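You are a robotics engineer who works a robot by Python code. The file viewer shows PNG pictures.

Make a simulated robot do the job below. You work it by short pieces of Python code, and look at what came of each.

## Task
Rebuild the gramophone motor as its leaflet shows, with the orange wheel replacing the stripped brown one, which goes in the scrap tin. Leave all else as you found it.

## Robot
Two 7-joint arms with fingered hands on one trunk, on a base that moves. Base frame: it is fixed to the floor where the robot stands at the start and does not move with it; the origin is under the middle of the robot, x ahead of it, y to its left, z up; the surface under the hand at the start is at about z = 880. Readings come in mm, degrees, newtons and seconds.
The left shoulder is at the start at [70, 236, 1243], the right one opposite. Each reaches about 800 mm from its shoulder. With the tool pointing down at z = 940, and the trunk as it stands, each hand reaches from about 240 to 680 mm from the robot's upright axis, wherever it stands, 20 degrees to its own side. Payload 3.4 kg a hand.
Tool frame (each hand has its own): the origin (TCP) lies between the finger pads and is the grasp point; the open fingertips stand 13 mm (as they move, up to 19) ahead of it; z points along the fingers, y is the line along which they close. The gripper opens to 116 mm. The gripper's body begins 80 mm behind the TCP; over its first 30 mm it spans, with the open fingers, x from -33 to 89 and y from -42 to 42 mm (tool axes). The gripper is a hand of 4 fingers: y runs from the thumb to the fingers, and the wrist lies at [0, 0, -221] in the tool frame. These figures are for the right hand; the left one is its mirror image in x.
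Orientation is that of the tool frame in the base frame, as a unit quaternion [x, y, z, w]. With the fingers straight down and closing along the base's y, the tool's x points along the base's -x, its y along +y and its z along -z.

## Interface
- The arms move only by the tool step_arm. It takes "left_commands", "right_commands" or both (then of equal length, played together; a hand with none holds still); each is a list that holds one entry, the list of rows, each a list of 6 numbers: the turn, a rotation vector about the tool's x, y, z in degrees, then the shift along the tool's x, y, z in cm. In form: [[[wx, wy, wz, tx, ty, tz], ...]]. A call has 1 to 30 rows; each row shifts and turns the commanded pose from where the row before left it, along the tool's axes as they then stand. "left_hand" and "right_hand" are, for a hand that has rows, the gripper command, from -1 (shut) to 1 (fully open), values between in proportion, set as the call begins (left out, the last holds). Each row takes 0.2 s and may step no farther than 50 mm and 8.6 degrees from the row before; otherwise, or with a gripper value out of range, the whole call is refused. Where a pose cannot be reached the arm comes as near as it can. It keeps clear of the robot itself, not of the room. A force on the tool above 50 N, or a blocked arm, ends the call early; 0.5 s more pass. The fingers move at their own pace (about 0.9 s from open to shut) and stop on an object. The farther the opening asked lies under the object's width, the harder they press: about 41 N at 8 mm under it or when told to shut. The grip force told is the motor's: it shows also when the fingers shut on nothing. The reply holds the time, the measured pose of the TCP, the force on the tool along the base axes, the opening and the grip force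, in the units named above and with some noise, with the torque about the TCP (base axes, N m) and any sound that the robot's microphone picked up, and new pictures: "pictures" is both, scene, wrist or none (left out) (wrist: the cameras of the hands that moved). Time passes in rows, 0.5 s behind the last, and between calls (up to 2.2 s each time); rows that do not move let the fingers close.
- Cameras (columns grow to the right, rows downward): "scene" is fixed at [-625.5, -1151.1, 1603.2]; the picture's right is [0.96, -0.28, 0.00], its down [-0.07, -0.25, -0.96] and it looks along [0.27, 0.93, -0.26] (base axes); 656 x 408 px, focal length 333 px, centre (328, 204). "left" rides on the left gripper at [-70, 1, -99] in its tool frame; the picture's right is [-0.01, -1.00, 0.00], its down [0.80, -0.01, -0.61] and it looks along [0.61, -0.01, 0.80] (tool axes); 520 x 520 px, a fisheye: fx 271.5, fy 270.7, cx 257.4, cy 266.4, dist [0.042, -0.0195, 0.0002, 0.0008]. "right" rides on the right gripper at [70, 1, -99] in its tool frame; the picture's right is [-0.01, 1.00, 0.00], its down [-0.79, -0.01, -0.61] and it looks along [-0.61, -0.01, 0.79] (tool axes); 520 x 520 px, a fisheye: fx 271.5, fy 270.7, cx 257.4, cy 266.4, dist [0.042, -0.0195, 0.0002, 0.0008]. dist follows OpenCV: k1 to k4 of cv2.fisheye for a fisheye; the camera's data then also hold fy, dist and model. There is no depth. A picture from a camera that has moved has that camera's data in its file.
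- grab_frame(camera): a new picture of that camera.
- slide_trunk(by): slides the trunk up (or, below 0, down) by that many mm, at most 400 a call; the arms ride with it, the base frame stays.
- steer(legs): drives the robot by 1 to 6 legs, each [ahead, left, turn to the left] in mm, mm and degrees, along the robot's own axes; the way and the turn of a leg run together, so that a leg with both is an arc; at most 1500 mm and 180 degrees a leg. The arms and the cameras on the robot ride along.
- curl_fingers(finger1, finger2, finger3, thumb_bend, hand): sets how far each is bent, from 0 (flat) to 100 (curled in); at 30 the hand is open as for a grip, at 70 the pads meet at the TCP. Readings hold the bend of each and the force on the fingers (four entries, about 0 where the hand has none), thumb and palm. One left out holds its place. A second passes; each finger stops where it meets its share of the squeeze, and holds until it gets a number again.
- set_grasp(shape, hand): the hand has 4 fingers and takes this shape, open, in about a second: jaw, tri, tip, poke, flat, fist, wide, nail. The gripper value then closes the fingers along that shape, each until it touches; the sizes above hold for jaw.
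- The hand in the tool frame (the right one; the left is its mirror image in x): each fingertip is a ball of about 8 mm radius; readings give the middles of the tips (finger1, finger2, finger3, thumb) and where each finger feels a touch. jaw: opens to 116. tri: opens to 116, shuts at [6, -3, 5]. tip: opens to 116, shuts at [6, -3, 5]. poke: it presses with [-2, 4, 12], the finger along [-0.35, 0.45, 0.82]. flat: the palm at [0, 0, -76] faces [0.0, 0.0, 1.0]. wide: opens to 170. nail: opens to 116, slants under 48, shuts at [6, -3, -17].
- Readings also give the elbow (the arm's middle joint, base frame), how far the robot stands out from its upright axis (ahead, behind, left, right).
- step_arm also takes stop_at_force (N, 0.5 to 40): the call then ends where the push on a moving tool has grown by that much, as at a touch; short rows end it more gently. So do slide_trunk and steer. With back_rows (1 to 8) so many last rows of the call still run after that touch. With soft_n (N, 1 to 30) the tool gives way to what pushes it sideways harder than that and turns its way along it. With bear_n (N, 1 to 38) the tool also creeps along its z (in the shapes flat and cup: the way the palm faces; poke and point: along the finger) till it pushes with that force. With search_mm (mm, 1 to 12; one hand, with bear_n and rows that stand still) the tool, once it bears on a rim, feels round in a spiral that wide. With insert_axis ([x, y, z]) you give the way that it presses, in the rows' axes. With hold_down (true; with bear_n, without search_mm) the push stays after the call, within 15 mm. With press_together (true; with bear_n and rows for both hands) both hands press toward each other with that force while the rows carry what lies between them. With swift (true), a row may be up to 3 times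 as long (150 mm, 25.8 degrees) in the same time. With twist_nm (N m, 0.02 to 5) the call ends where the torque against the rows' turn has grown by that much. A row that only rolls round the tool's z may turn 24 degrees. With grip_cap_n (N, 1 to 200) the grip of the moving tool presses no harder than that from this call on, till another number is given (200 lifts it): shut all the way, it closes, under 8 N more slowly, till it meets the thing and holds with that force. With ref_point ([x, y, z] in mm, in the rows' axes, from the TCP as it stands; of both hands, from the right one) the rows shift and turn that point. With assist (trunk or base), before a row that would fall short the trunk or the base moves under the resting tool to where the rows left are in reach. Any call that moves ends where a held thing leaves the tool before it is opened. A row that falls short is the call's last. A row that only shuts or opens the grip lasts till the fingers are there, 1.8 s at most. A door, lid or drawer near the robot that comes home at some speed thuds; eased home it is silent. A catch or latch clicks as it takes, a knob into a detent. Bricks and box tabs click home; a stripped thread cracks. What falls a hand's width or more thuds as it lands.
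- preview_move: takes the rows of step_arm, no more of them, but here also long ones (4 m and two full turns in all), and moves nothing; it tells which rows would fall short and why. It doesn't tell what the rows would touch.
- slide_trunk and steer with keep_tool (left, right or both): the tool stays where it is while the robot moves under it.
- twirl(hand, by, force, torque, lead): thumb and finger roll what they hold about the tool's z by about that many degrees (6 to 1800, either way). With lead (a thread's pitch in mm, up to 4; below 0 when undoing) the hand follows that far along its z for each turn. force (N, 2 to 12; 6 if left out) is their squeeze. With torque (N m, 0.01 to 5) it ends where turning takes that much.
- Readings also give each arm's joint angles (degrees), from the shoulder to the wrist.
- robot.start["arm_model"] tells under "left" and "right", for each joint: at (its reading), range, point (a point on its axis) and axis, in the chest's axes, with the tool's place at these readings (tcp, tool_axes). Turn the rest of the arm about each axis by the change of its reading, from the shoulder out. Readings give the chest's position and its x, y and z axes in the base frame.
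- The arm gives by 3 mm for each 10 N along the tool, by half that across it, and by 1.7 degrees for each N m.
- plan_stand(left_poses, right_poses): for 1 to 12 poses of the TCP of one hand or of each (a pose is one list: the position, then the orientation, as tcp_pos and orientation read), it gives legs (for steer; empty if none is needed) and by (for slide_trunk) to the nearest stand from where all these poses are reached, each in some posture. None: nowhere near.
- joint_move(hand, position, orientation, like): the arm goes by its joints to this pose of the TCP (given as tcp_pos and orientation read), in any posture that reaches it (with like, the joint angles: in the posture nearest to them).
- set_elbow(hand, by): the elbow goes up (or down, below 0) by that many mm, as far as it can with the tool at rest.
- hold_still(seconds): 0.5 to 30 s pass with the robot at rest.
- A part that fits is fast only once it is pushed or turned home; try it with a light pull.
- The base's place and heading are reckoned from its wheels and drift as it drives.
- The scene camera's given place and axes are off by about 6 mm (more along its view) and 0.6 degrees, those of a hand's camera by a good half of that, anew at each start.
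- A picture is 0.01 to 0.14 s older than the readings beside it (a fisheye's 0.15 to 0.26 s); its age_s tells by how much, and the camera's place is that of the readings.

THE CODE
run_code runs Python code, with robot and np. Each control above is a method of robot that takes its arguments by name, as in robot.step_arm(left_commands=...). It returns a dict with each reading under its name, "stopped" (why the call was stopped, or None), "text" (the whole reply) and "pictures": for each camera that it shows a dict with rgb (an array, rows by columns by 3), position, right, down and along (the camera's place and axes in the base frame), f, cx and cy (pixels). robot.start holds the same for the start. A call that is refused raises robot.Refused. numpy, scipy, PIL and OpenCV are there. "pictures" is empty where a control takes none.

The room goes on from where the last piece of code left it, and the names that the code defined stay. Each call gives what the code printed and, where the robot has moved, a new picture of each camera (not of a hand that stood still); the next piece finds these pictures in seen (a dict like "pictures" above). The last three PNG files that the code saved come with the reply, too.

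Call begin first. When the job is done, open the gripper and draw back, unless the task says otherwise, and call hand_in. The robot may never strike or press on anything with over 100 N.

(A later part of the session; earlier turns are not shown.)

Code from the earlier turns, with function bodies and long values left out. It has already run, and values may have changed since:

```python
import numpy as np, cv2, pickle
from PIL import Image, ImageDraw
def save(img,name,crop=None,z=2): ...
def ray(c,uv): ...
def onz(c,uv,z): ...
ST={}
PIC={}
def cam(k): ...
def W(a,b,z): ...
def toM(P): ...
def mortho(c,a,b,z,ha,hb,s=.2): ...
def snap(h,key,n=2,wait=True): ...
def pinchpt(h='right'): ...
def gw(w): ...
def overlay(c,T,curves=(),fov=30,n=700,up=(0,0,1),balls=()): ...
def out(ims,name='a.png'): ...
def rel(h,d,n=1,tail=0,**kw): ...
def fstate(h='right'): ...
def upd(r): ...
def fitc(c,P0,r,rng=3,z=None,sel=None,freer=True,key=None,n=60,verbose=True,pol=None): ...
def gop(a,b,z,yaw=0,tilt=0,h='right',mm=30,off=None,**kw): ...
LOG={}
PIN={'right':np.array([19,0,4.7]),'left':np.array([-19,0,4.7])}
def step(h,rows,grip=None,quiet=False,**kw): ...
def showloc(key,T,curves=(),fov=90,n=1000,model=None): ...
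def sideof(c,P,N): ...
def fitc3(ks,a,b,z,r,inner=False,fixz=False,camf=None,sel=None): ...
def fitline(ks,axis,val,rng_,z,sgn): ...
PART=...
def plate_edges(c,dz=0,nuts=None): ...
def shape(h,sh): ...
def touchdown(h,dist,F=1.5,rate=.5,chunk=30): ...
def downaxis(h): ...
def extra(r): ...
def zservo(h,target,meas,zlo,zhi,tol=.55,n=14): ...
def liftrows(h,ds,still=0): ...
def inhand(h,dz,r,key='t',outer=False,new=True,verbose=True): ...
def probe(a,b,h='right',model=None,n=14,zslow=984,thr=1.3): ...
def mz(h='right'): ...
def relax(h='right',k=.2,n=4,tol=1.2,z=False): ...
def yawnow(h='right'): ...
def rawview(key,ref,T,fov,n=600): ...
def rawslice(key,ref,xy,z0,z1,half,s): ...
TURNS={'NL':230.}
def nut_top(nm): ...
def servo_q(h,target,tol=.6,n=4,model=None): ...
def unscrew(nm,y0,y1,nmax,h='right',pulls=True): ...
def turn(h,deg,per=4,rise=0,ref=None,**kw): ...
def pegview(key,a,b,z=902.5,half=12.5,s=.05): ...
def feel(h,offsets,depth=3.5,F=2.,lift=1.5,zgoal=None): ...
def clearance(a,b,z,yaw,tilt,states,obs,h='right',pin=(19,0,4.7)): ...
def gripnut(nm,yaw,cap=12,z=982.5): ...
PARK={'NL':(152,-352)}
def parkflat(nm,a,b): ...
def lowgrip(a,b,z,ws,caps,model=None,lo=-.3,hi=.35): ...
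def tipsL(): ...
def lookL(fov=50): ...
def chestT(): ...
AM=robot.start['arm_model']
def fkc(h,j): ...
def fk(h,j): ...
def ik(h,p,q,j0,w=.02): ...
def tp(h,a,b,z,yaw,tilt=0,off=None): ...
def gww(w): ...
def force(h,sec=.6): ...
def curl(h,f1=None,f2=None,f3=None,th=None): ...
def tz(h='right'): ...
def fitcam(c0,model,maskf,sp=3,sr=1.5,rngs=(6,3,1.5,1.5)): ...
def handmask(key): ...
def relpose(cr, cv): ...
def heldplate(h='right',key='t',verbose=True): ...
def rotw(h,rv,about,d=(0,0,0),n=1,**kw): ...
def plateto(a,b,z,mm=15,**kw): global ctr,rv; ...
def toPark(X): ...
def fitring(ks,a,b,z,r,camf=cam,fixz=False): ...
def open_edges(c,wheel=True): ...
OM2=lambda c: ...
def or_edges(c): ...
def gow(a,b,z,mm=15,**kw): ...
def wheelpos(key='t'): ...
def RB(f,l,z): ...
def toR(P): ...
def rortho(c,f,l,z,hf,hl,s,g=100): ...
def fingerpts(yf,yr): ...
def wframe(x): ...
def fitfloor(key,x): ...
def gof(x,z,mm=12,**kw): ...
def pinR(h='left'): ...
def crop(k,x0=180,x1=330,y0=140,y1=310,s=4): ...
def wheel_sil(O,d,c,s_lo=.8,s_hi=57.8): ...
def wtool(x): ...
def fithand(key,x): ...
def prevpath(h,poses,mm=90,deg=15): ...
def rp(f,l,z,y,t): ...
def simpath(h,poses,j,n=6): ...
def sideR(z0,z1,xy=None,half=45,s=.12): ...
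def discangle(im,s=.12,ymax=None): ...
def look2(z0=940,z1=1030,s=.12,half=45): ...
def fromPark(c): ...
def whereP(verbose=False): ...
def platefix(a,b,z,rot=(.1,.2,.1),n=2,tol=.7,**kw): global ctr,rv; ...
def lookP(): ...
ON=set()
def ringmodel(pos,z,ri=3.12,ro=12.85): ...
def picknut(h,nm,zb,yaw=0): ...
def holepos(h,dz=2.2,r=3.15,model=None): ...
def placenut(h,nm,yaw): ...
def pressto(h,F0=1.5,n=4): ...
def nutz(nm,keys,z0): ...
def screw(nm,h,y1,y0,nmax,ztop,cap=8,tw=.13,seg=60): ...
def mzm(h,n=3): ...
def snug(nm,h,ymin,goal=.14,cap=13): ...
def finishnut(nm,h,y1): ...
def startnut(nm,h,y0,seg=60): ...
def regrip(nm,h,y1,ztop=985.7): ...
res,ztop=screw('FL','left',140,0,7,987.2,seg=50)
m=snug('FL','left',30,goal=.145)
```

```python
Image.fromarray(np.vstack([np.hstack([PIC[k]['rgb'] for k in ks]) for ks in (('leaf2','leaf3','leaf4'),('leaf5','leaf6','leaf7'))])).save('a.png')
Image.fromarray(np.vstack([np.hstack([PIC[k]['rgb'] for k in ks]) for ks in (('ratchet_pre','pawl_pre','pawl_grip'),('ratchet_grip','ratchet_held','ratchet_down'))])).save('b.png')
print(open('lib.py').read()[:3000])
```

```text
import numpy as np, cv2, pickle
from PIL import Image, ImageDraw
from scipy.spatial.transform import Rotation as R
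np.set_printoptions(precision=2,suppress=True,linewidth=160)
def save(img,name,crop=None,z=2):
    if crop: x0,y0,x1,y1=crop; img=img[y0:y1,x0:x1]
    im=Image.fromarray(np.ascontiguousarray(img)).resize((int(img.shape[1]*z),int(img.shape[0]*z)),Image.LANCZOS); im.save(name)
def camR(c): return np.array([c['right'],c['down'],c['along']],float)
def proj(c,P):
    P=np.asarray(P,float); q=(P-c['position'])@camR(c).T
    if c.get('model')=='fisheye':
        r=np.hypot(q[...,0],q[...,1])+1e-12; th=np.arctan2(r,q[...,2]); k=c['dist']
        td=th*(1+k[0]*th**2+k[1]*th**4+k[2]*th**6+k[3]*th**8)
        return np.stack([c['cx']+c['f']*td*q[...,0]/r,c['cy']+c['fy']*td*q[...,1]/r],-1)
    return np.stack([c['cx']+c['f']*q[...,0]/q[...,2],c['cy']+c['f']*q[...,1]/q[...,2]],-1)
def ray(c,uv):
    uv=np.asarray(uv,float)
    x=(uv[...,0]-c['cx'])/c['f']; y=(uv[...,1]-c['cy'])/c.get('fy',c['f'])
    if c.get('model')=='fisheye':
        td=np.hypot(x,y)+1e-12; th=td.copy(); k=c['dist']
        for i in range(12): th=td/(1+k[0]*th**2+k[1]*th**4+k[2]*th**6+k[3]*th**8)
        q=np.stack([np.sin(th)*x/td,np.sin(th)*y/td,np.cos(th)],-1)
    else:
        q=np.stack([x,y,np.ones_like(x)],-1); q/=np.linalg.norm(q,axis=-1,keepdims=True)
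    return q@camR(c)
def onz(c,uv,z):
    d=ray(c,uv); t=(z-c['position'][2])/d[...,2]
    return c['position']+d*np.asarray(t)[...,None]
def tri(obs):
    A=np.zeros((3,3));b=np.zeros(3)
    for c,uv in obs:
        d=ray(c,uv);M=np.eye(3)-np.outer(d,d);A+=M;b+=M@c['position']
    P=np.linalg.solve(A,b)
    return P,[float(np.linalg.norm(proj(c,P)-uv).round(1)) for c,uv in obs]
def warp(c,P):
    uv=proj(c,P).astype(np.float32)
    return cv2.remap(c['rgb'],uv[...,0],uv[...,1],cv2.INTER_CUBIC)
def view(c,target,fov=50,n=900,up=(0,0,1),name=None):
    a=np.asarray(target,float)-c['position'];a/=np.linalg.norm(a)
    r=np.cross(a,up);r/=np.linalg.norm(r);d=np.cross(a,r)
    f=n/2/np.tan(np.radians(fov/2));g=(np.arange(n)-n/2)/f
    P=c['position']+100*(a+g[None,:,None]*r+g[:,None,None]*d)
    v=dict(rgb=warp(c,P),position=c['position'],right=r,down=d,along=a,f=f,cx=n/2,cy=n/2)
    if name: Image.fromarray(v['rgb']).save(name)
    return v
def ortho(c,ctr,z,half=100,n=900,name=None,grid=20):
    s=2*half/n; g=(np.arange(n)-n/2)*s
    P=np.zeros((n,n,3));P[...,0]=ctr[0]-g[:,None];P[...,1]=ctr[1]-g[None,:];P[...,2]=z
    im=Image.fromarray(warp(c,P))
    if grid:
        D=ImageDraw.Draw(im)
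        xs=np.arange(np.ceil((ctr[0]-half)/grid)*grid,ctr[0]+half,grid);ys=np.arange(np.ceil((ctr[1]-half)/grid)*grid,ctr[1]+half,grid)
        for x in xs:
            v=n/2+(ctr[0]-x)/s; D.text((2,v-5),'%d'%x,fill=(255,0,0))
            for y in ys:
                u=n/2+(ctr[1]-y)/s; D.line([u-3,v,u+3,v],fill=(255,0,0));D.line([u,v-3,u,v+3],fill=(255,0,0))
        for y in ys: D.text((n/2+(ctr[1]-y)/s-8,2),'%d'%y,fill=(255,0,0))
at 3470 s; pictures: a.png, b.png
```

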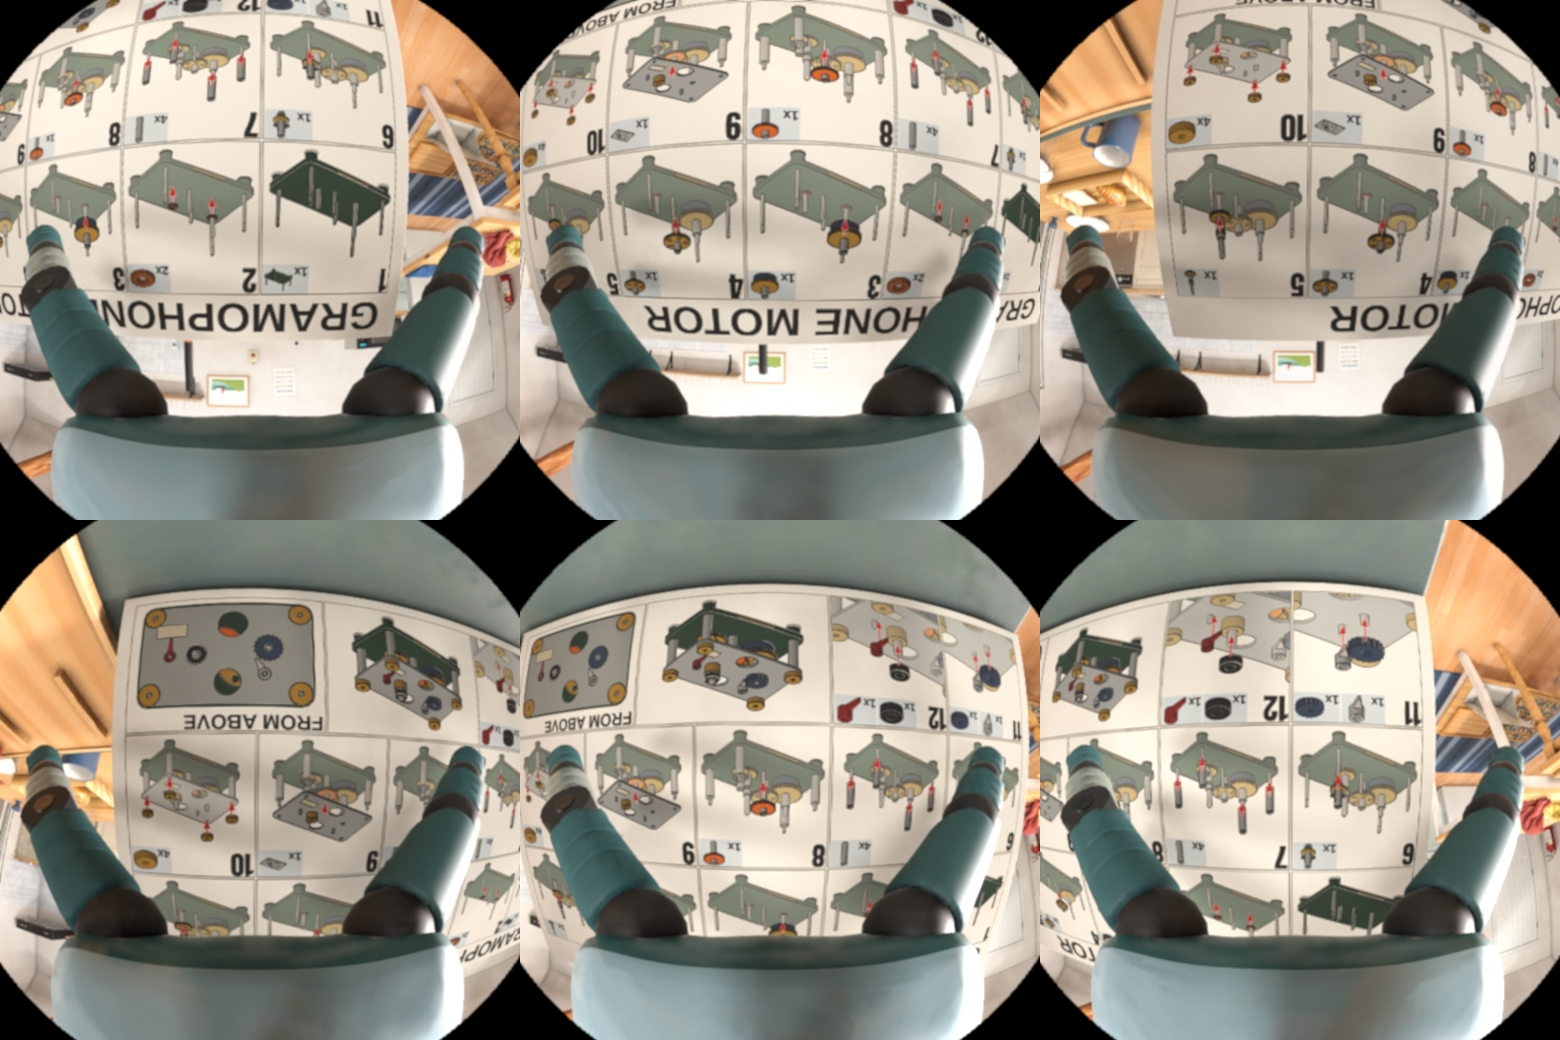

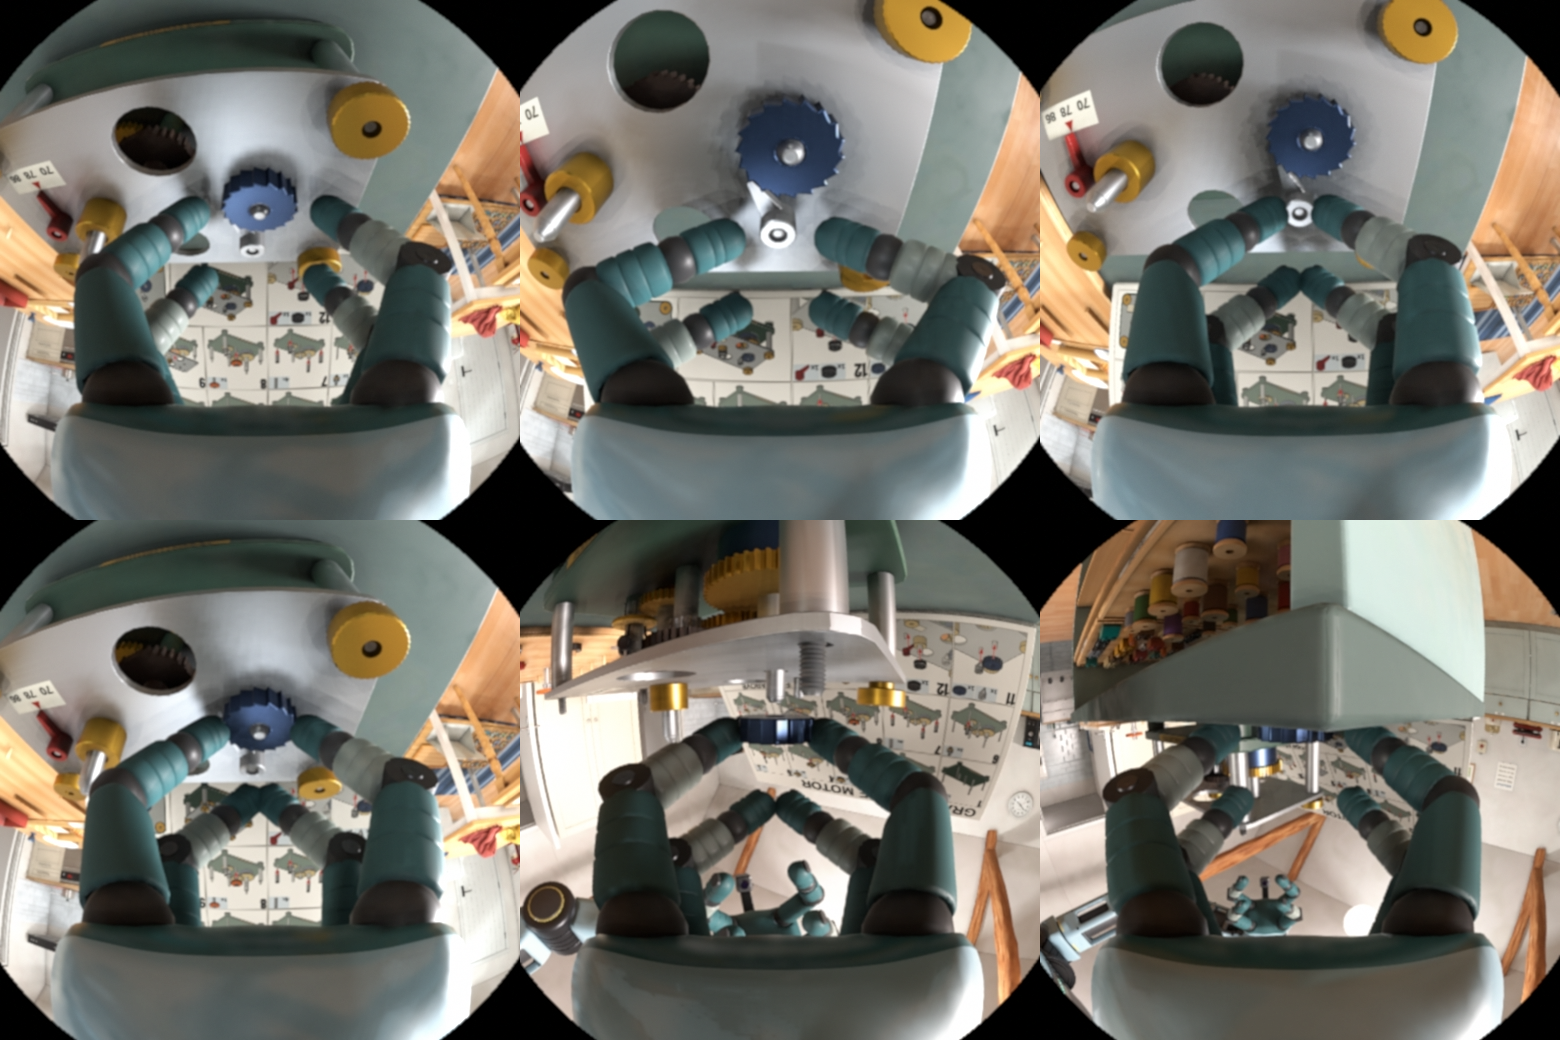

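```python
for k in ['ratchet_held','ratchet_down','ratchet_parked']:
    c=PIC[k]; p,q=c['tcp']; print(k,c['hand'],c['joints'],'pinch',toM(p+q.apply(PIN['left'])),'z axis',toM(p+100*q.apply([0,0,1]))-toM(p),np.round(c['tips'],1).tolist() if not isinstance(c['tips'],dict) else c['tips'])
print(ST['left_joint angles'])
print(LOG.keys() if isinstance(LOG,dict) else LOG)
out([PIC['ratchet_parked']['rgb'],PIC['ratchet_down']['rgb']])
```

```text
ratchet_held left [-28.3, 20.7, -13.7, 134.2, 23.5, -31.7, -103.0] pinch [ -4.78  46.95 997.72] z axis [ 81.33 -47.15 -34.1 ] [[-18.8, 19.6, 4.8], [18.9, 7.5, 0.2], [19.3, -5.5, 0.2], [-18.6, -20.1, 4.9]]
ratchet_down left [-29.4, 75.0, -34.4, 113.7, -127.6, -26.3, 78.0] pinch [-87.19 173.78 887.52] z axis [ 71.94 -60.29 -34.51] [[-19.8, 30.6, 4.9], [18.0, 29.2, 5.4], [19.6, -28.4, 3.8], [-18.6, -29.7, 5.2]]
ratchet_parked left [-33.8, 80.4, -30.5, 118.6, -119.7, -27.4, 72.9] pinch [-87.61 173.62 909.15] z axis [ 71.97 -60.17 -34.65] [[-19.1, 29.7, 5.4], [18.0, 29.2, 5.4], [19.6, -28.4, 3.8], [-18.6, -29.7, 5.2]]
[79.2, 34.6, -84.3, 91.6, 81.0, -90.2, -34.6]
dict_keys(['collar_put', 'pawl_put', 'NL_put', 'NR_put', 'lever_put', 'FR_put', 'ratchet_seat_L', 'ratchet_put', 'FL_put', 'plate_grip', 'plate_991', 'plate_1016', 'plate_put', 'plate_parked', 'chest_work', 'trunk_work'])
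at 3470 s; pictures: a.png
```

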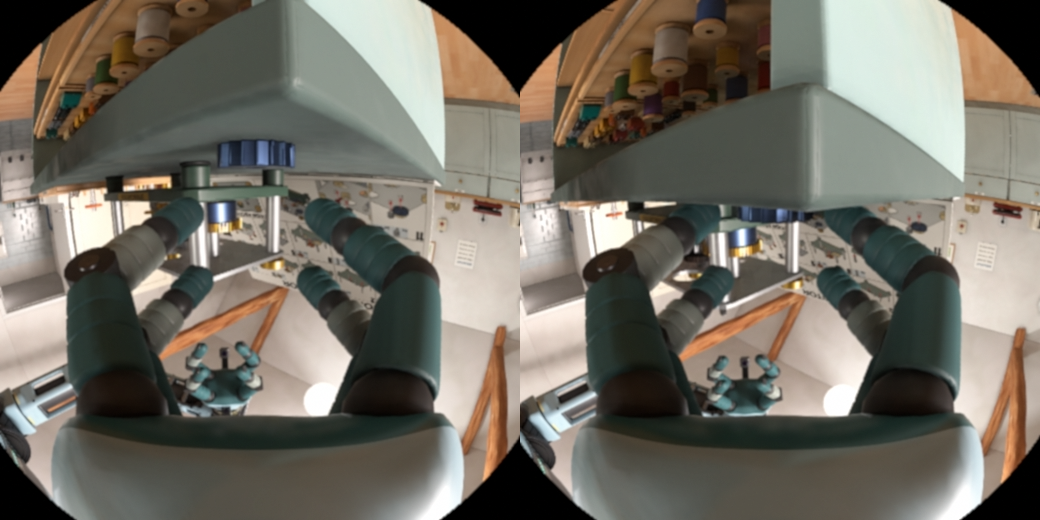

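```python
print(LOG['ratchet_seat_L'],LOG['ratchet_put'])
h='left'
print(prevpath(h,[tp(h,40,180,1040,0),tp(h,*PARK['ratchet'],1040,0),tp(h,*PARK['ratchet'],925,0)]))
gop(40,180,1040,0,0,h=h); gop(*PARK['ratchet'],1040,0,0,h=h); gop(*PARK['ratchet'],925,0,0,h=h,mm=20)
c=snap(h,'rat_top',2); Ph,rh=fitc(c,W(*PARK['ratchet'],889.5),4.1,rng=5); print(toM(Ph),rh,pinchpt(h))
out([mortho(c,*PARK['ratchet'],889.5,30,30,.1),mortho(cam('pawl_pre'),-4,47.6,982.5,30,30,.1)])
```

```text
[ -4.58  47.88 979.04] [-87.17 173.68 887.53]
(6, 'every row is in reach')
fitc [-84.53 170.97 889.5 ] r 4.08 n 60 med 0.06
[-84.53 170.97 889.5 ] 4.078329789651575 [-88.44 175.32 924.32]
at 3475 s; pictures: scene, left, a.png
```

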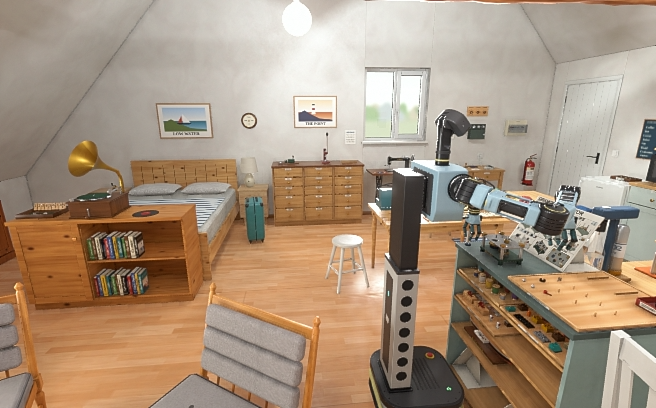

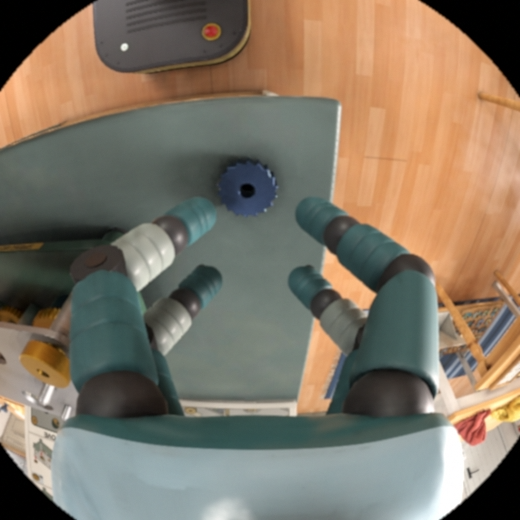

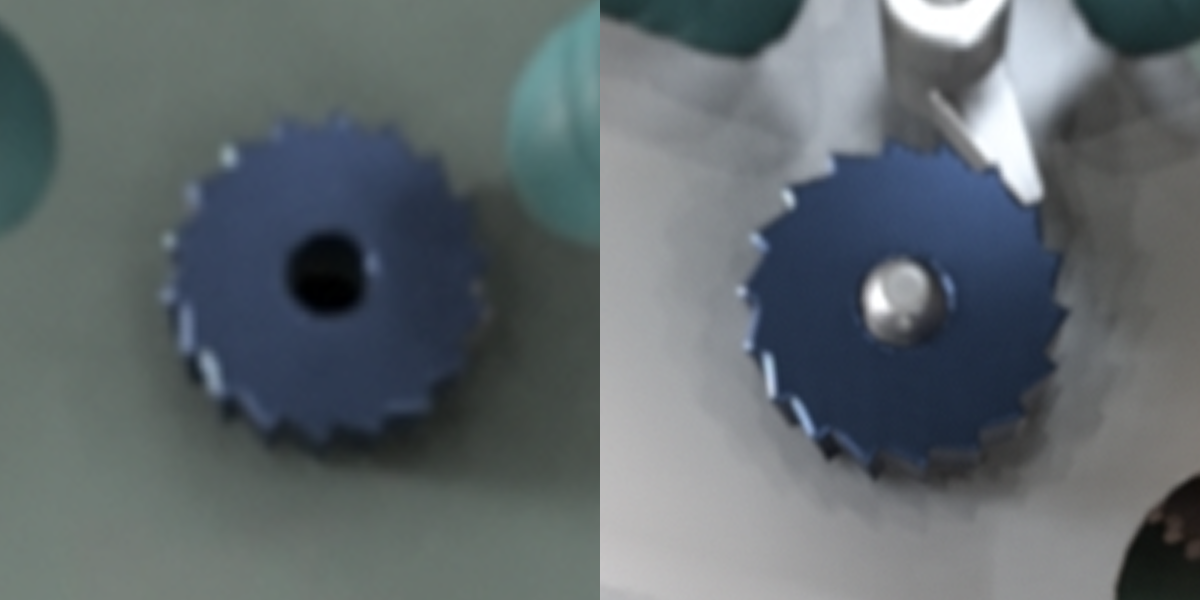

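```python
turn(h,-100,8,world=True); c2=snap(h,'rat_top2',2); turn(h,100,8,world=True); c3=snap(h,'rat_top3',2)
print(fitring(['rat_top','rat_top2','rat_top3'],-84.5,171,889.5,4.1))
for k in ['rat_top','rat_top2','rat_top3']: print(toM(fitc(cam(k),W(-84.5,171,889.5),4.1,rng=3,verbose=False)[0]))
# side view from when it was parked
c=cam('ratchet_parked'); t=np.linspace(0,6.283,80)
cv=[W(-84.5,171,z)+15.7*np.c_[np.cos(t),np.sin(t),0*t] for z in (880,889.5)]
out([overlay(c,W(-85,171,885),cv,fov=30,n=700)])
```

```text
(array([-84.67, 170.99, 889.65,   4.05]), 0.12, 97)
[-84.53 170.97 889.5 ]
[-84.56 170.82 889.5 ]
[-84.95 171.12 889.5 ]
at 3483 s; pictures: scene, a.png
```

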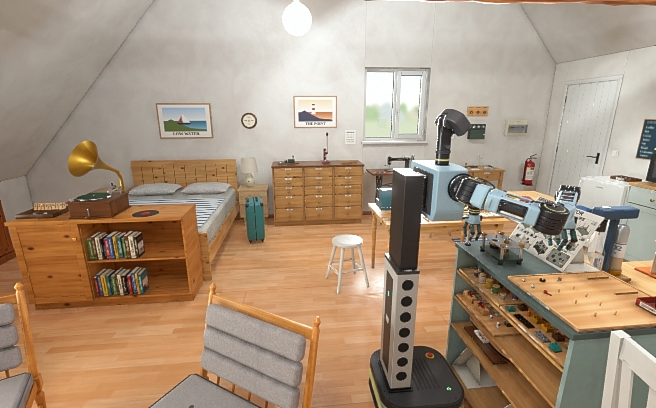

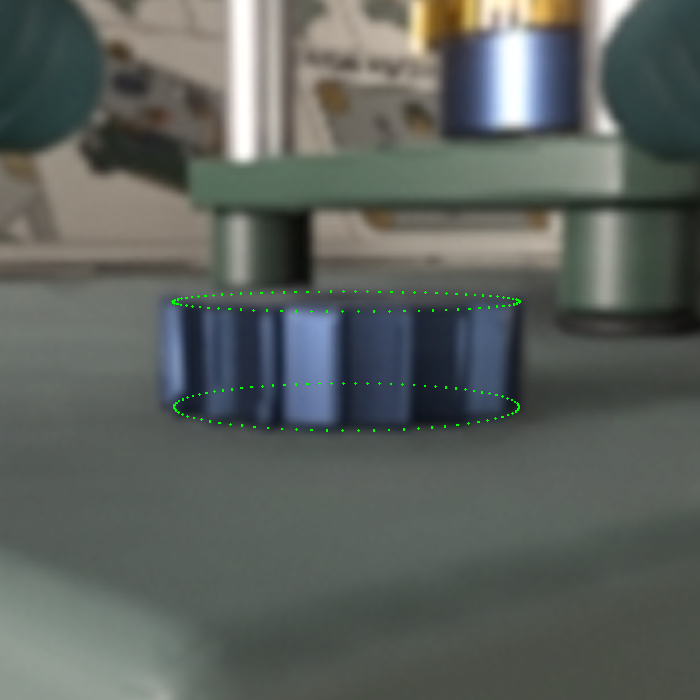

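```python
RAT=(-84.7,171.0)
gop(*PARK['ratchet'],1050,0,0,h=h); gop(0,380,1100,0,0,h=h,mm=40)
jp=[-33.8, 80.4, -30.5, 118.6, -119.7, -27.4, 72.9]
print(ST['left_joint angles'],np.array(AM['left']['range']).tolist())
for P in [(*RAT,887.5),(*RAT,940),(*RAT,1020),(-40,300,1020),(0,380,1100)]:
    j,e=ik(h,*tp(h,*P,-40,70),np.array(jp)); print(P,j,e); jp=j
JFREE=jp
print('direct rows:',prevpath(h,[tp(h,0,380,1100,-40,70),tp(h,-40,300,1020,-40,70),tp(h,*RAT,940,-40,70),tp(h,*RAT,887.5,-40,70),tp(h,*RAT,1010,-40,70),tp(h,-4,47.6,1010,-30,70),tp(h,-4,47.6,979,-30,70)]))
simpath(h,[tp(h,0,380,1100,-40,70),tp(h,-40,300,1020,-40,70),tp(h,*RAT,940,-40,70),tp(h,*RAT,887.5,-40,70),tp(h,*RAT,1010,-40,70),tp(h,-4,47.6,1010,-30,70),tp(h,-4,47.6,979,-30,70)],ST['left_joint angles'])
# clearance with the nuts on
obs={n:(*PART[n],12.9,985.7) for n in ('NL','FL','NR','FR')}; obs.update(ppin=(26.8,44.4,3.1,984),bush=(3,-31.1,11.7,989),spindle=(3,-31.1,5.5,1008.5))
for yaw in(-45,-40,-35,-30,-25,-20,-10):
    print(yaw,[clearance(-4.05,47.6,z,yaw,70,[(20,7),(30,30)],obs) for z in (979,981)])
```

```text
[83.2, 76.0, -77.2, 94.6, 88.8, -96.5, -72.9] [[-66.0, 170.0], [-23.0, 147.0], [-147.0, 147.0], [2.0, 144.0], [-164.0, 164.0], [-115.0, 115.0], [-172.0, 172.0]]
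(-84.7, 171.0, 887.5) [ -27.   74.  -36.  113. -128.  -25.   79.] 0.0
(-84.7, 171.0, 940) [ -28.   89.  -36.  124. -109.  -30.   68.] 0.0
(-84.7, 171.0, 1020) [-18. 111. -44. 139. -95. -39.  67.] 0.0
(-40, 300, 1020) [ -26.  120.  -41.  115. -113.  -54.  100.] 0.0
(0, 380, 1100) [ -23.  131.  -43.  102. -117.  -66.  122.] 0.0
direct rows: (16, 'left hand would fall short: row 11, 12 (row 11: joint 7 at its end (1 is at the shoulder); short by 46.0 mm and 0.0 degrees; another posture of the arm reaches the last pose; with assist the robot looks for a place from which the rows are in reach)')
     [ 121.  116. -128.  102.  145.  -50. -172.] 0.0
     [ 128.  133. -144.  115.  127.  -44. -172.] 0.0
     [  82.   89. -147.  124.   74.   32. -113.] 0.0
     [  71.   74. -146.  113.   81.   46. -116.] 0.0
     [  75.  106. -128.  137.   58.   17.  -98.] 0.0
     [  77.   62. -126.  136.  144.   50. -162.] 0.0
     [  73.   59. -126.  130.  138.   51. -158.] 0.0
-45 [(np.float64(11.8), 'ppin'), (np.float64(11.8), 'ppin')]
-40 [(np.float64(13.9), 'ppin'), (np.float64(13.9), 'ppin')]
-35 [(np.float64(15.3), 'FL'), (np.float64(15.3), 'FL')]
-30 [(np.float64(12.2), 'NL'), (np.float64(13.5), 'NL')]
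-25 [(np.float64(8.7), 'NL'), (np.float64(10.2), 'NL')]
-20 [(np.float64(6.0), 'NL'), (np.float64(7.7), 'NL')]
-10 [(np.float64(1.2), 'NL'), (np.float64(2.8), 'NL')]
at 3487 s; pictures: scene, left
```

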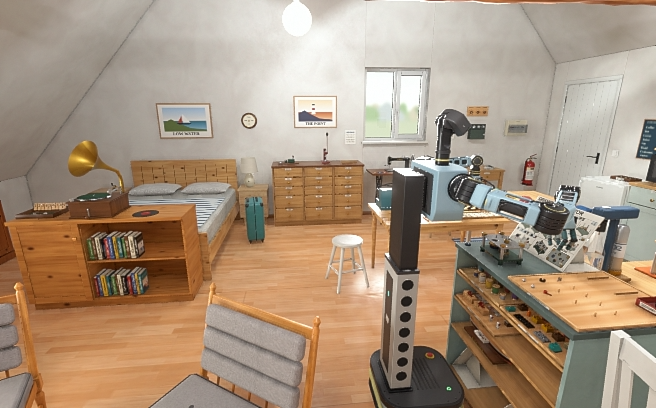

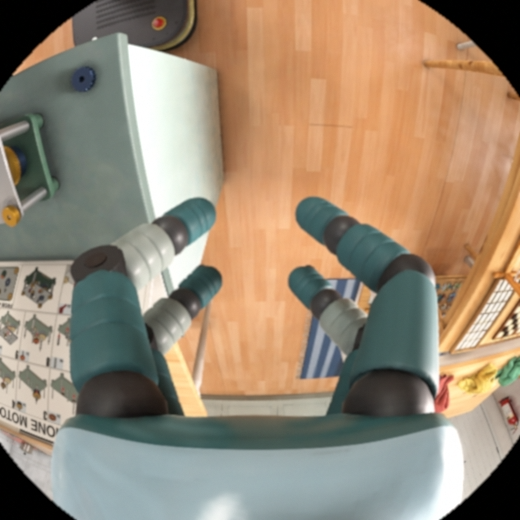

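```python
gop(-30,440,1120,0,0,h=h,mm=40)
j0=np.array(ST['left_joint angles']); pt,qt=tp(h,-30,440,1120,-37,70)
j1,e=ik(h,pt,qt,np.array([-20,110,-40,100,-115,-55,110.])); print(j0,j1,e)
for s in np.linspace(0,1,9):
    P,Q,pts=fk(h,j0+(j1-j0)*s); print(round(s,2),'tcp',toM(P).round(),'wrist',toM(P+Q.apply([0,0,-221])).round(),'elbow',toM(pts[3]).round())
simpath(h,[tp(h,-30,440,1120,-37,70)],j1,n=1) if False else None
```

```text
[ 83.   84.1 -75.   92.   89.2 -98.1 -83.5] [ -16.  129.  -54.   95. -122.  -72.  127.] 0.0
0.0 tcp [ -15.  444. 1126.] wrist [ -15.  443. 1347.] elbow [-317.  449. 1304.]
0.12 tcp [ -61.  574. 1098.] wrist [ -39.  473. 1293.] elbow [-343.  452. 1303.]
0.25 tcp [-113.  681. 1132.] wrist [ -72.  500. 1252.] elbow [-367.  453. 1312.]
0.38 tcp [-138.  741. 1212.] wrist [-107.  523. 1225.] elbow [-384.  451. 1330.]
0.5 tcp [-119.  743. 1297.] wrist [-141.  541. 1210.] elbow [-392.  447. 1355.]
0.62 tcp [ -63.  691. 1344.] wrist [-168.  555. 1206.] elbow [-389.  441. 1383.]
0.75 tcp [  -5.  604. 1326.] wrist [-188.  563. 1208.] elbow [-374.  432. 1411.]
0.88 tcp [  14.  511. 1246.] wrist [-197.  567. 1213.] elbow [-348.  420. 1433.]
1.0 tcp [ -30.  442. 1138.] wrist [-197.  566. 1215.] elbow [-313.  406. 1447.]
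at 3488 s; pictures: scene, left
```

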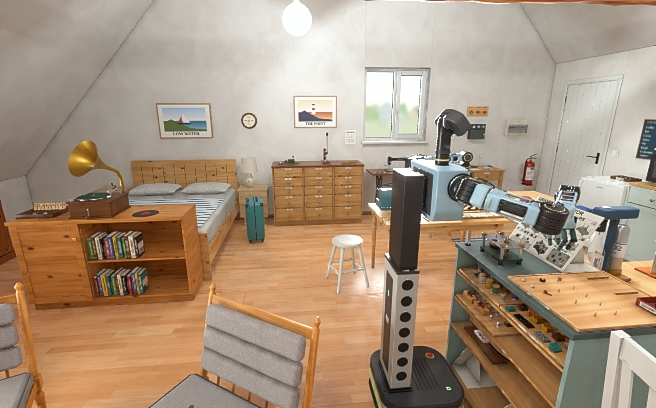

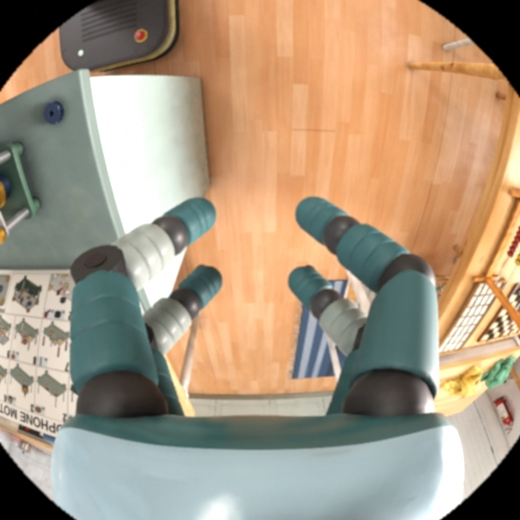

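```python
sc=seen['scene']
for uv in [(372,268),(410,400),(345,285)]: print(uv,toM(onz(sc,np.array(uv,float),0)).round())
c=snap('left','side0',1); P0=c['position']
for uv in [(410,67),(500,72),(515,110),(470,220),(440,290),(480,385),(510,372),(440,400)]:
    d=ray(c,np.array(uv,float)); print(uv,'dir',(toM(P0+d*100)-toM(P0)).round(),'floor',toM(onz(c,np.array(uv,float),0)).round(),'z750',toM(onz(c,np.array(uv,float),750)).round())
save(sc['rgb'],'a.png',(340,120,600,300),4)
```

```text
(372, 268) [-253. 1705.    0.]
(410, 400) [-396.    8.    0.]
(345, 285) [-591. 1367.    0.]
(410, 67) dir [-12.  48. -87.] floor [-248. 1125.    0.] z750 [-147.  706.  750.]
(500, 72) dir [-18.  71. -68.] floor [-402. 1703.    0.] z750 [-206.  929.  750.]
(515, 110) dir [ -8.  76. -64.] floor [-231. 1883.    0.] z750 [-140.  998.  750.]
(470, 220) dir [ 31.  70. -64.] floor [ 509. 1767.    0.] z750 [145. 953. 750.]
(440, 290) dir [ 54.  62. -56.] floor [1091. 1786.    0.] z750 [370. 961. 750.]
(480, 385) dir [ 67.  70. -25.] floor [3188. 3873.    0.] z750 [1179. 1766.  750.]
(510, 372) dir [ 59.  77. -23.] floor [3047. 4537.    0.] z750 [1125. 2022.  750.]
(440, 400) dir [ 76.  59. -27.] floor [3367. 3142.    0.] z750 [1248. 1484.  750.]
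at 3489 s; pictures: scene, a.png
```

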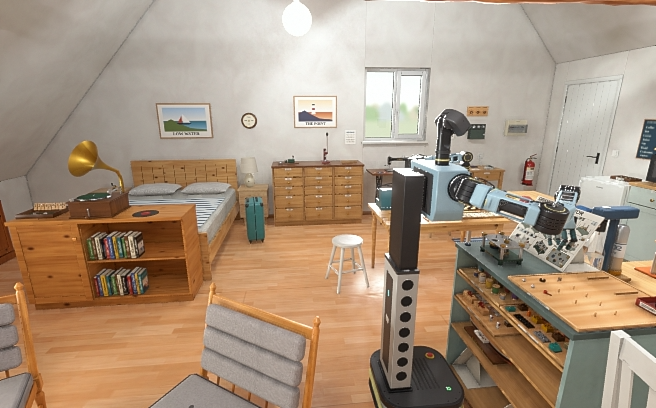

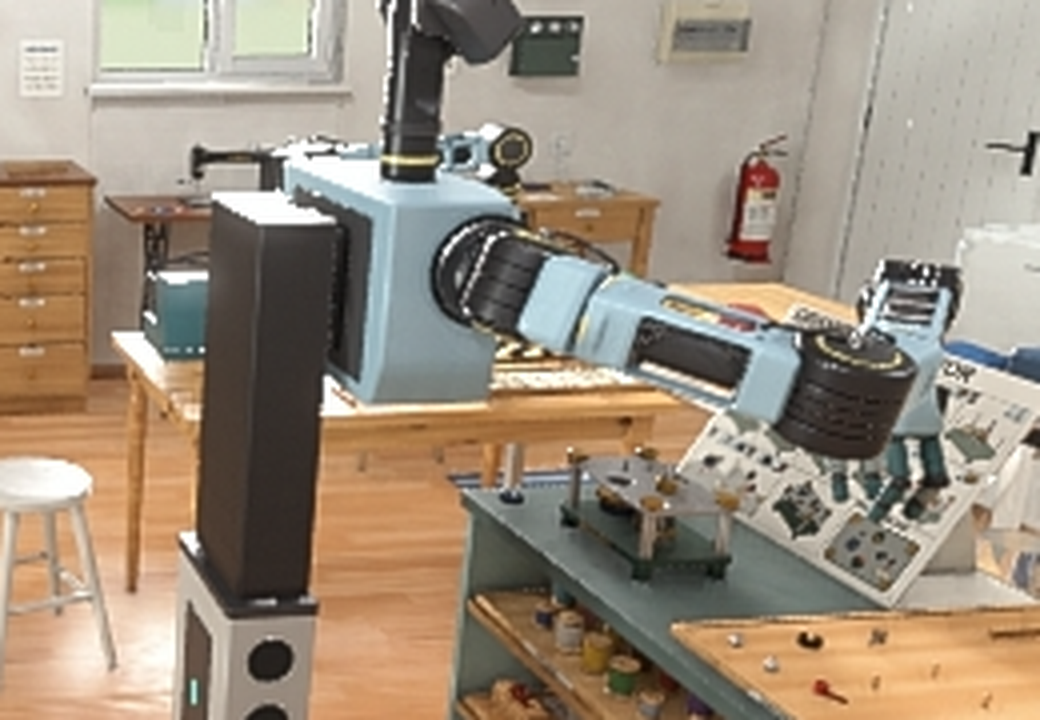

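```python
try:
    r=upd(robot.joint_move(hand='left',position=[float(x) for x in pt],orientation=[float(x) for x in qt.as_quat()],like=[float(x) for x in j1])); print(r['stopped'],r['text'][:300])
except robot.Refused as e: print('refused',e)
print(ST['left_joint angles'],pinchpt('left'))
```

```text
None clock: 3493.4
left_tcp_pos: [705.8, 570.1, 1139.2]
left_orientation: [0.749, -0.333, 0.522, 0.234]
left_contact_force: [-0.2, -0.6, 0.2]
left_moment: [-0.01, -0.02, 0.0]
left_grip_width: 33.7
left_grip_force: 0.1
left_shape: tip
left_bend: [59.0, 59.0, 59.0, 58.0]
left_finger forces: [0.0, 0.1, 0.1,
[-16.0, 129.3, -54.2, 95.5, -121.8, -72.5, 127.0] [ -29.92  439.19 1119.57]
at 3493 s; pictures: scene, left
```

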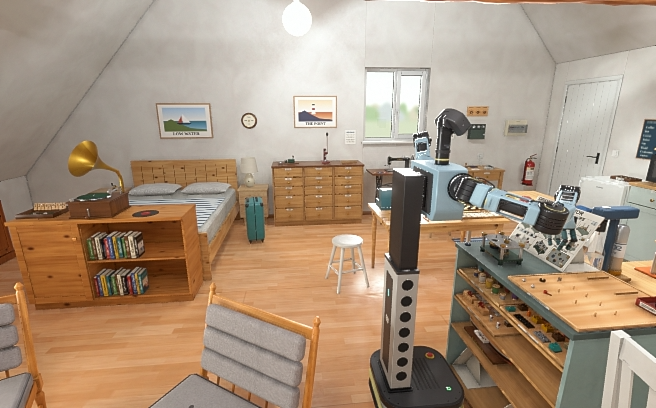

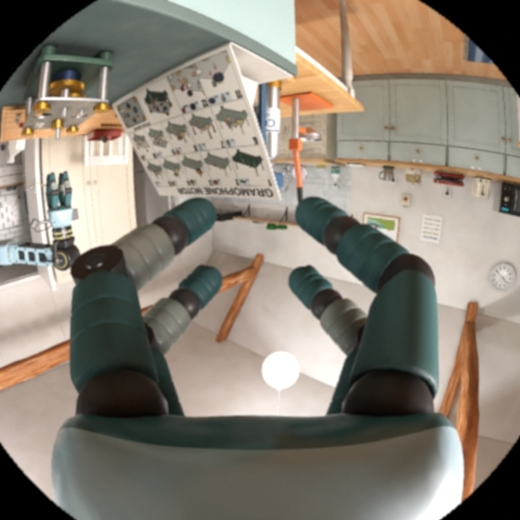

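```python
YR=-40
path=[tp(h,-40,300,1020,YR,70),tp(h,*RAT,940,YR,70),tp(h,*RAT,887.5,YR,70),tp(h,*RAT,960,YR,70),tp(h,-60,140,1005,-35,70),tp(h,-4,47.6,1005,-35,70),tp(h,-4,47.6,979,-35,70)]
print(prevpath(h,path,mm=45))
for p,q in path: print(round(float(np.linalg.norm(toM(p+q.apply([0,0,-221]))-[-365,172,1303]))),end=' ')
simpath(h,path,ST['left_joint angles'])
```

```text
(18, 'every row is in reach')
362 323 367 306 259 280 299      [ -20.  116.  -43.  115. -118.  -51.  103.] 0.0
     [ -21.   89.  -44.  124. -109.  -30.   68.] 0.0
     [ -17.   77.  -47.  113. -123.  -28.   76.] 0.0
     [ -20.   94.  -44.  128. -104.  -32.   66.] 0.0
     [-15.  94. -41. 138. -75. -29.  42.] 0.0
     [ 13.  66. -58. 133. -25. -28. -16.] 0.0
     [ 10.  63. -58. 129. -31. -25. -13.] 0.0
at 3493 s; pictures: scene
```

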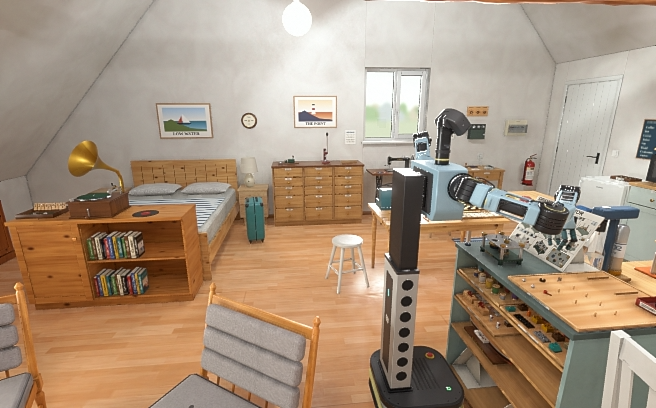

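```python
step(h,[[0]*6],grip=gw(44),quiet=True,grip_cap_n=6)
gop(-40,300,1020,YR,70,h=h,mm=30); gop(*RAT,970,YR,70,h=h,mm=25)
c=snap(h,'rs970',2); print(pinchpt(h))
t=np.linspace(0,6.283,60); circ3=lambda a,b,z,r: W(a,b,z)+r*np.c_[np.cos(t),np.sin(t),0*t]
im1=overlay(c,W(*RAT,887),[circ3(*RAT,889.6,16.3),circ3(*RAT,889.6,4.1)],fov=22,n=600)
gop(*RAT,915,YR,70,h=h,mm=20); c=snap(h,'rs915',2); print(pinchpt(h))
im2=overlay(c,W(*RAT,887),[circ3(*RAT,889.6,16.3),circ3(*RAT,880,16.3)],fov=26,n=600)
out([im1,im2]); print(ST['left_joint angles'])
```

```text
[-84.77 170.85 970.74]
[-85.89 171.93 916.33]
[-18.4, 83.6, -47.0, 119.2, -114.2, -30.0, 70.1]
at 3501 s; pictures: scene, left, a.png
```

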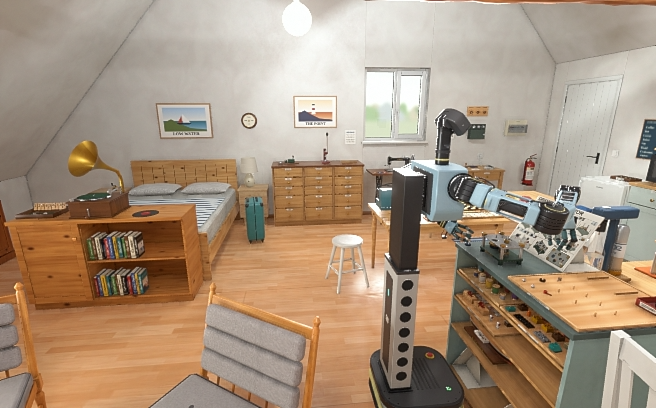

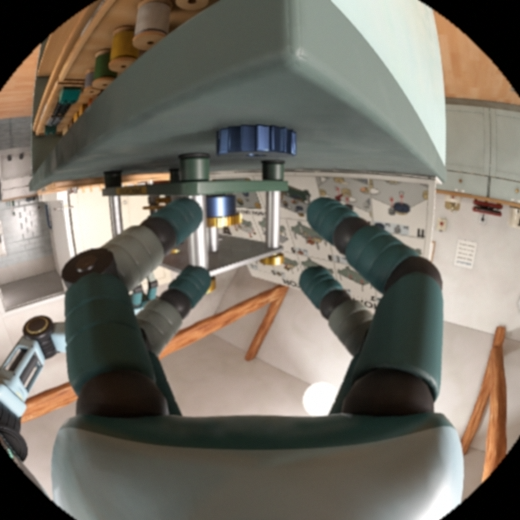

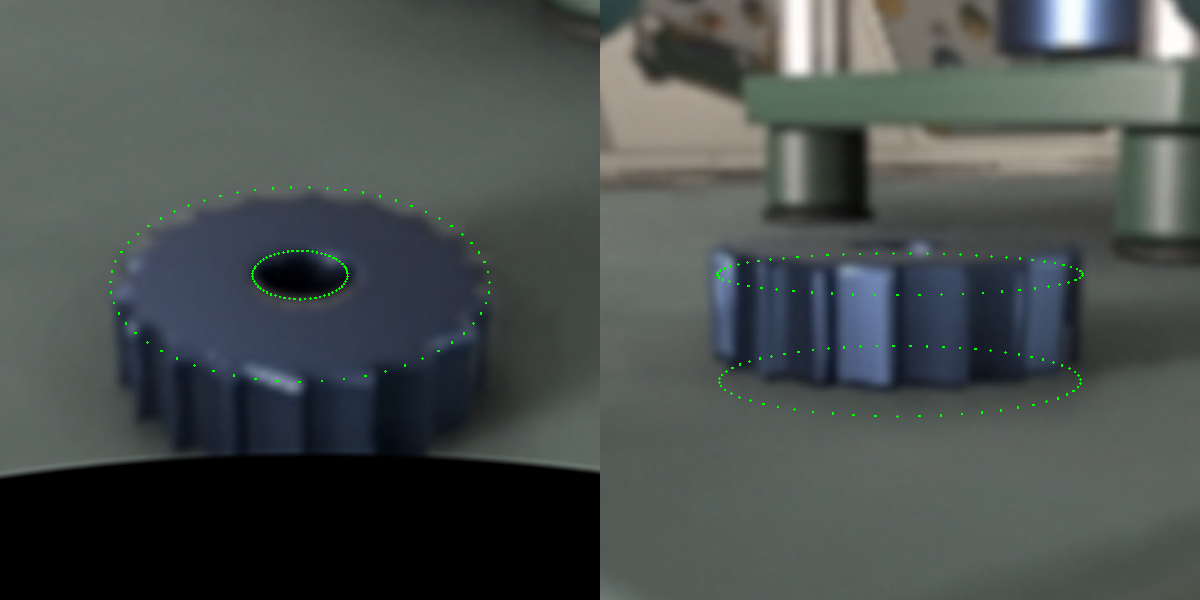

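```python
gop(*RAT,895,YR,70,h=h,mm=8); print(pinchpt(h),force(h,.5))
hit=touchdown(h,13,F=1.5,rate=.45); F=force(h,.5); print(hit,pinchpt(h),F); fstate(h)
c=snap(h,'t',1); print(toM(c['position']))
```

```text
[-84.69 170.37 893.68] [-0.04 -0.19 -0.48]
  STOP: stopped in row 19 (left hand): the force on the tool changed by as much as was asked; the commanded pose now l
True [-83.54 169.72 887.7 ] [0.36 0.09 0.46]
  w 44.5 g 0.0 ff [0.1, 0.0, 0.0, 0.1, 0.1, 0.0] tips [[-19.9, 29.9, 3.4], [19.6, 29.5, 5.0], [19.4, -30.0, 5.3], [-18.7, -30.6, 3.5]] {}
[-171.34  243.6   874.31]
at 3507 s; pictures: scene, left
```

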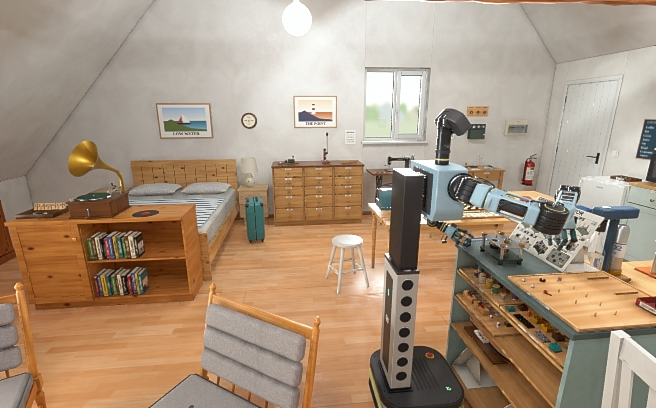

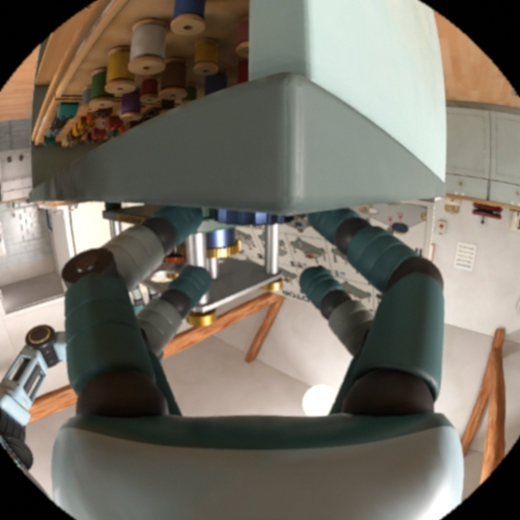

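```python
for i in range(3):
    rel(h,(0,0,-.4)); F=force(h,.5); print(pinchpt(h),F,ST['left_finger forces'])
    if F[2]>1: break
rel(h,(0,0,.4)); print(pinchpt(h),force(h,.5))
step(h,[[0]*6]*2,grip=gw(30),quiet=True,grip_cap_n=6); fstate(h); print(ST['left_contact_force'])
step(h,[[0]*6]*2,grip=gw(20),quiet=True,grip_cap_n=14); fstate(h); print(force(h,.5))
```

```text
[-85.32 171.31 886.04] [0.05 0.89 1.89] [0.8, 0.0, 0.0, 0.1, 1.6, 0.0]
[-83.81 169.63 889.08] [-0.04  0.1  -0.12]
  w 28.5 g 0.1 ff [0.1, 0.1, 0.0, 0.0, 0.1, 0.0] tips [[-19.6, 24.1, 4.4], [19.4, 23.3, 5.1], [19.2, -22.7, 4.7], [-19.0, -22.8, 4.3]] {}
[0.5, -0.4, 0.3]
  w 22.8 g 13.7 ff [13.5, 0.1, 0.1, 0.0, 13.9, 0.0] tips [[-19.1, 21.4, 2.9], [19.8, 5.9, 0.8], [19.6, -4.7, 0.0], [-19.6, -19.9, 3.7]] {'left_touch': [[-18.9, 14.9, 3.0], None, None, [-19.0, -15.1, 3.5]]}
[-0.53 -0.03  0.25]
at 3513 s; pictures: scene, left
```

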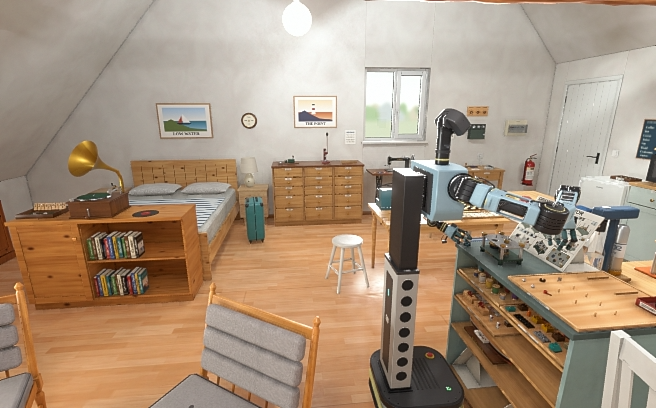

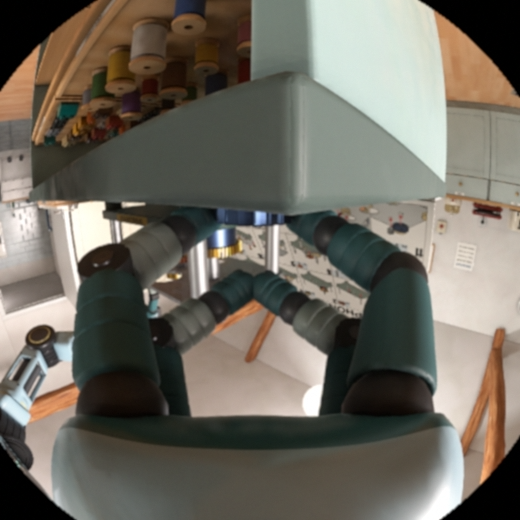

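```python
rel(h,(0,0,5),2); print(force(h,2)); fstate(h); c1=snap(h,'r5',2); print(force(h,3)); fstate(h)
rel(h,(0,0,10),2); c2=snap(h,'r15',2); fstate(h)
ims=[]
for k in('r5','r15','ratchet_held'):
    ims.append(cv2.resize(PIC[k]['rgb'][170:260,180:340],None,fx=4,fy=4,interpolation=cv2.INTER_CUBIC)[::-1,::-1])
Image.fromarray(np.vstack(ims)).save('a.png')
```

```text
[-0.13  0.04 -0.5 ]
  w 21.7 g 7.8 ff [8.1, 0.0, 0.1, 0.1, 8.4, 0.1] tips [[-19.1, 21.2, 4.6], [19.4, 8.3, 1.6], [18.7, -7.4, 0.6], [-19.0, -20.3, 5.4]] {'left_touch': [[-18.7, 15.9, 3.0], None, None, [-18.9, -13.6, 3.3]]}
[ 0.07  0.13 -0.61]
  w 21.7 g 7.8 ff [8.1, 0.0, 0.0, 0.1, 8.4, 0.0] tips [[-19.1, 21.2, 4.6], [19.4, 8.3, 1.6], [18.7, -7.4, 0.6], [-19.0, -20.3, 5.4]] {'left_touch': [[-19.5, 16.1, 3.3], None, None, [-18.9, -13.9, 2.3]]}
  w 21.7 g 8.0 ff [8.1, 0.0, 0.0, 0.0, 8.4, 0.0] tips [[-19.1, 21.2, 4.6], [19.4, 8.3, 1.6], [18.7, -7.4, 0.6], [-19.0, -20.3, 5.4]] {'left_touch': [[-18.7, 15.5, 3.0], None, None, [-18.8, -14.2, 3.6]]}
at 3521 s; pictures: scene, left, a.png
```

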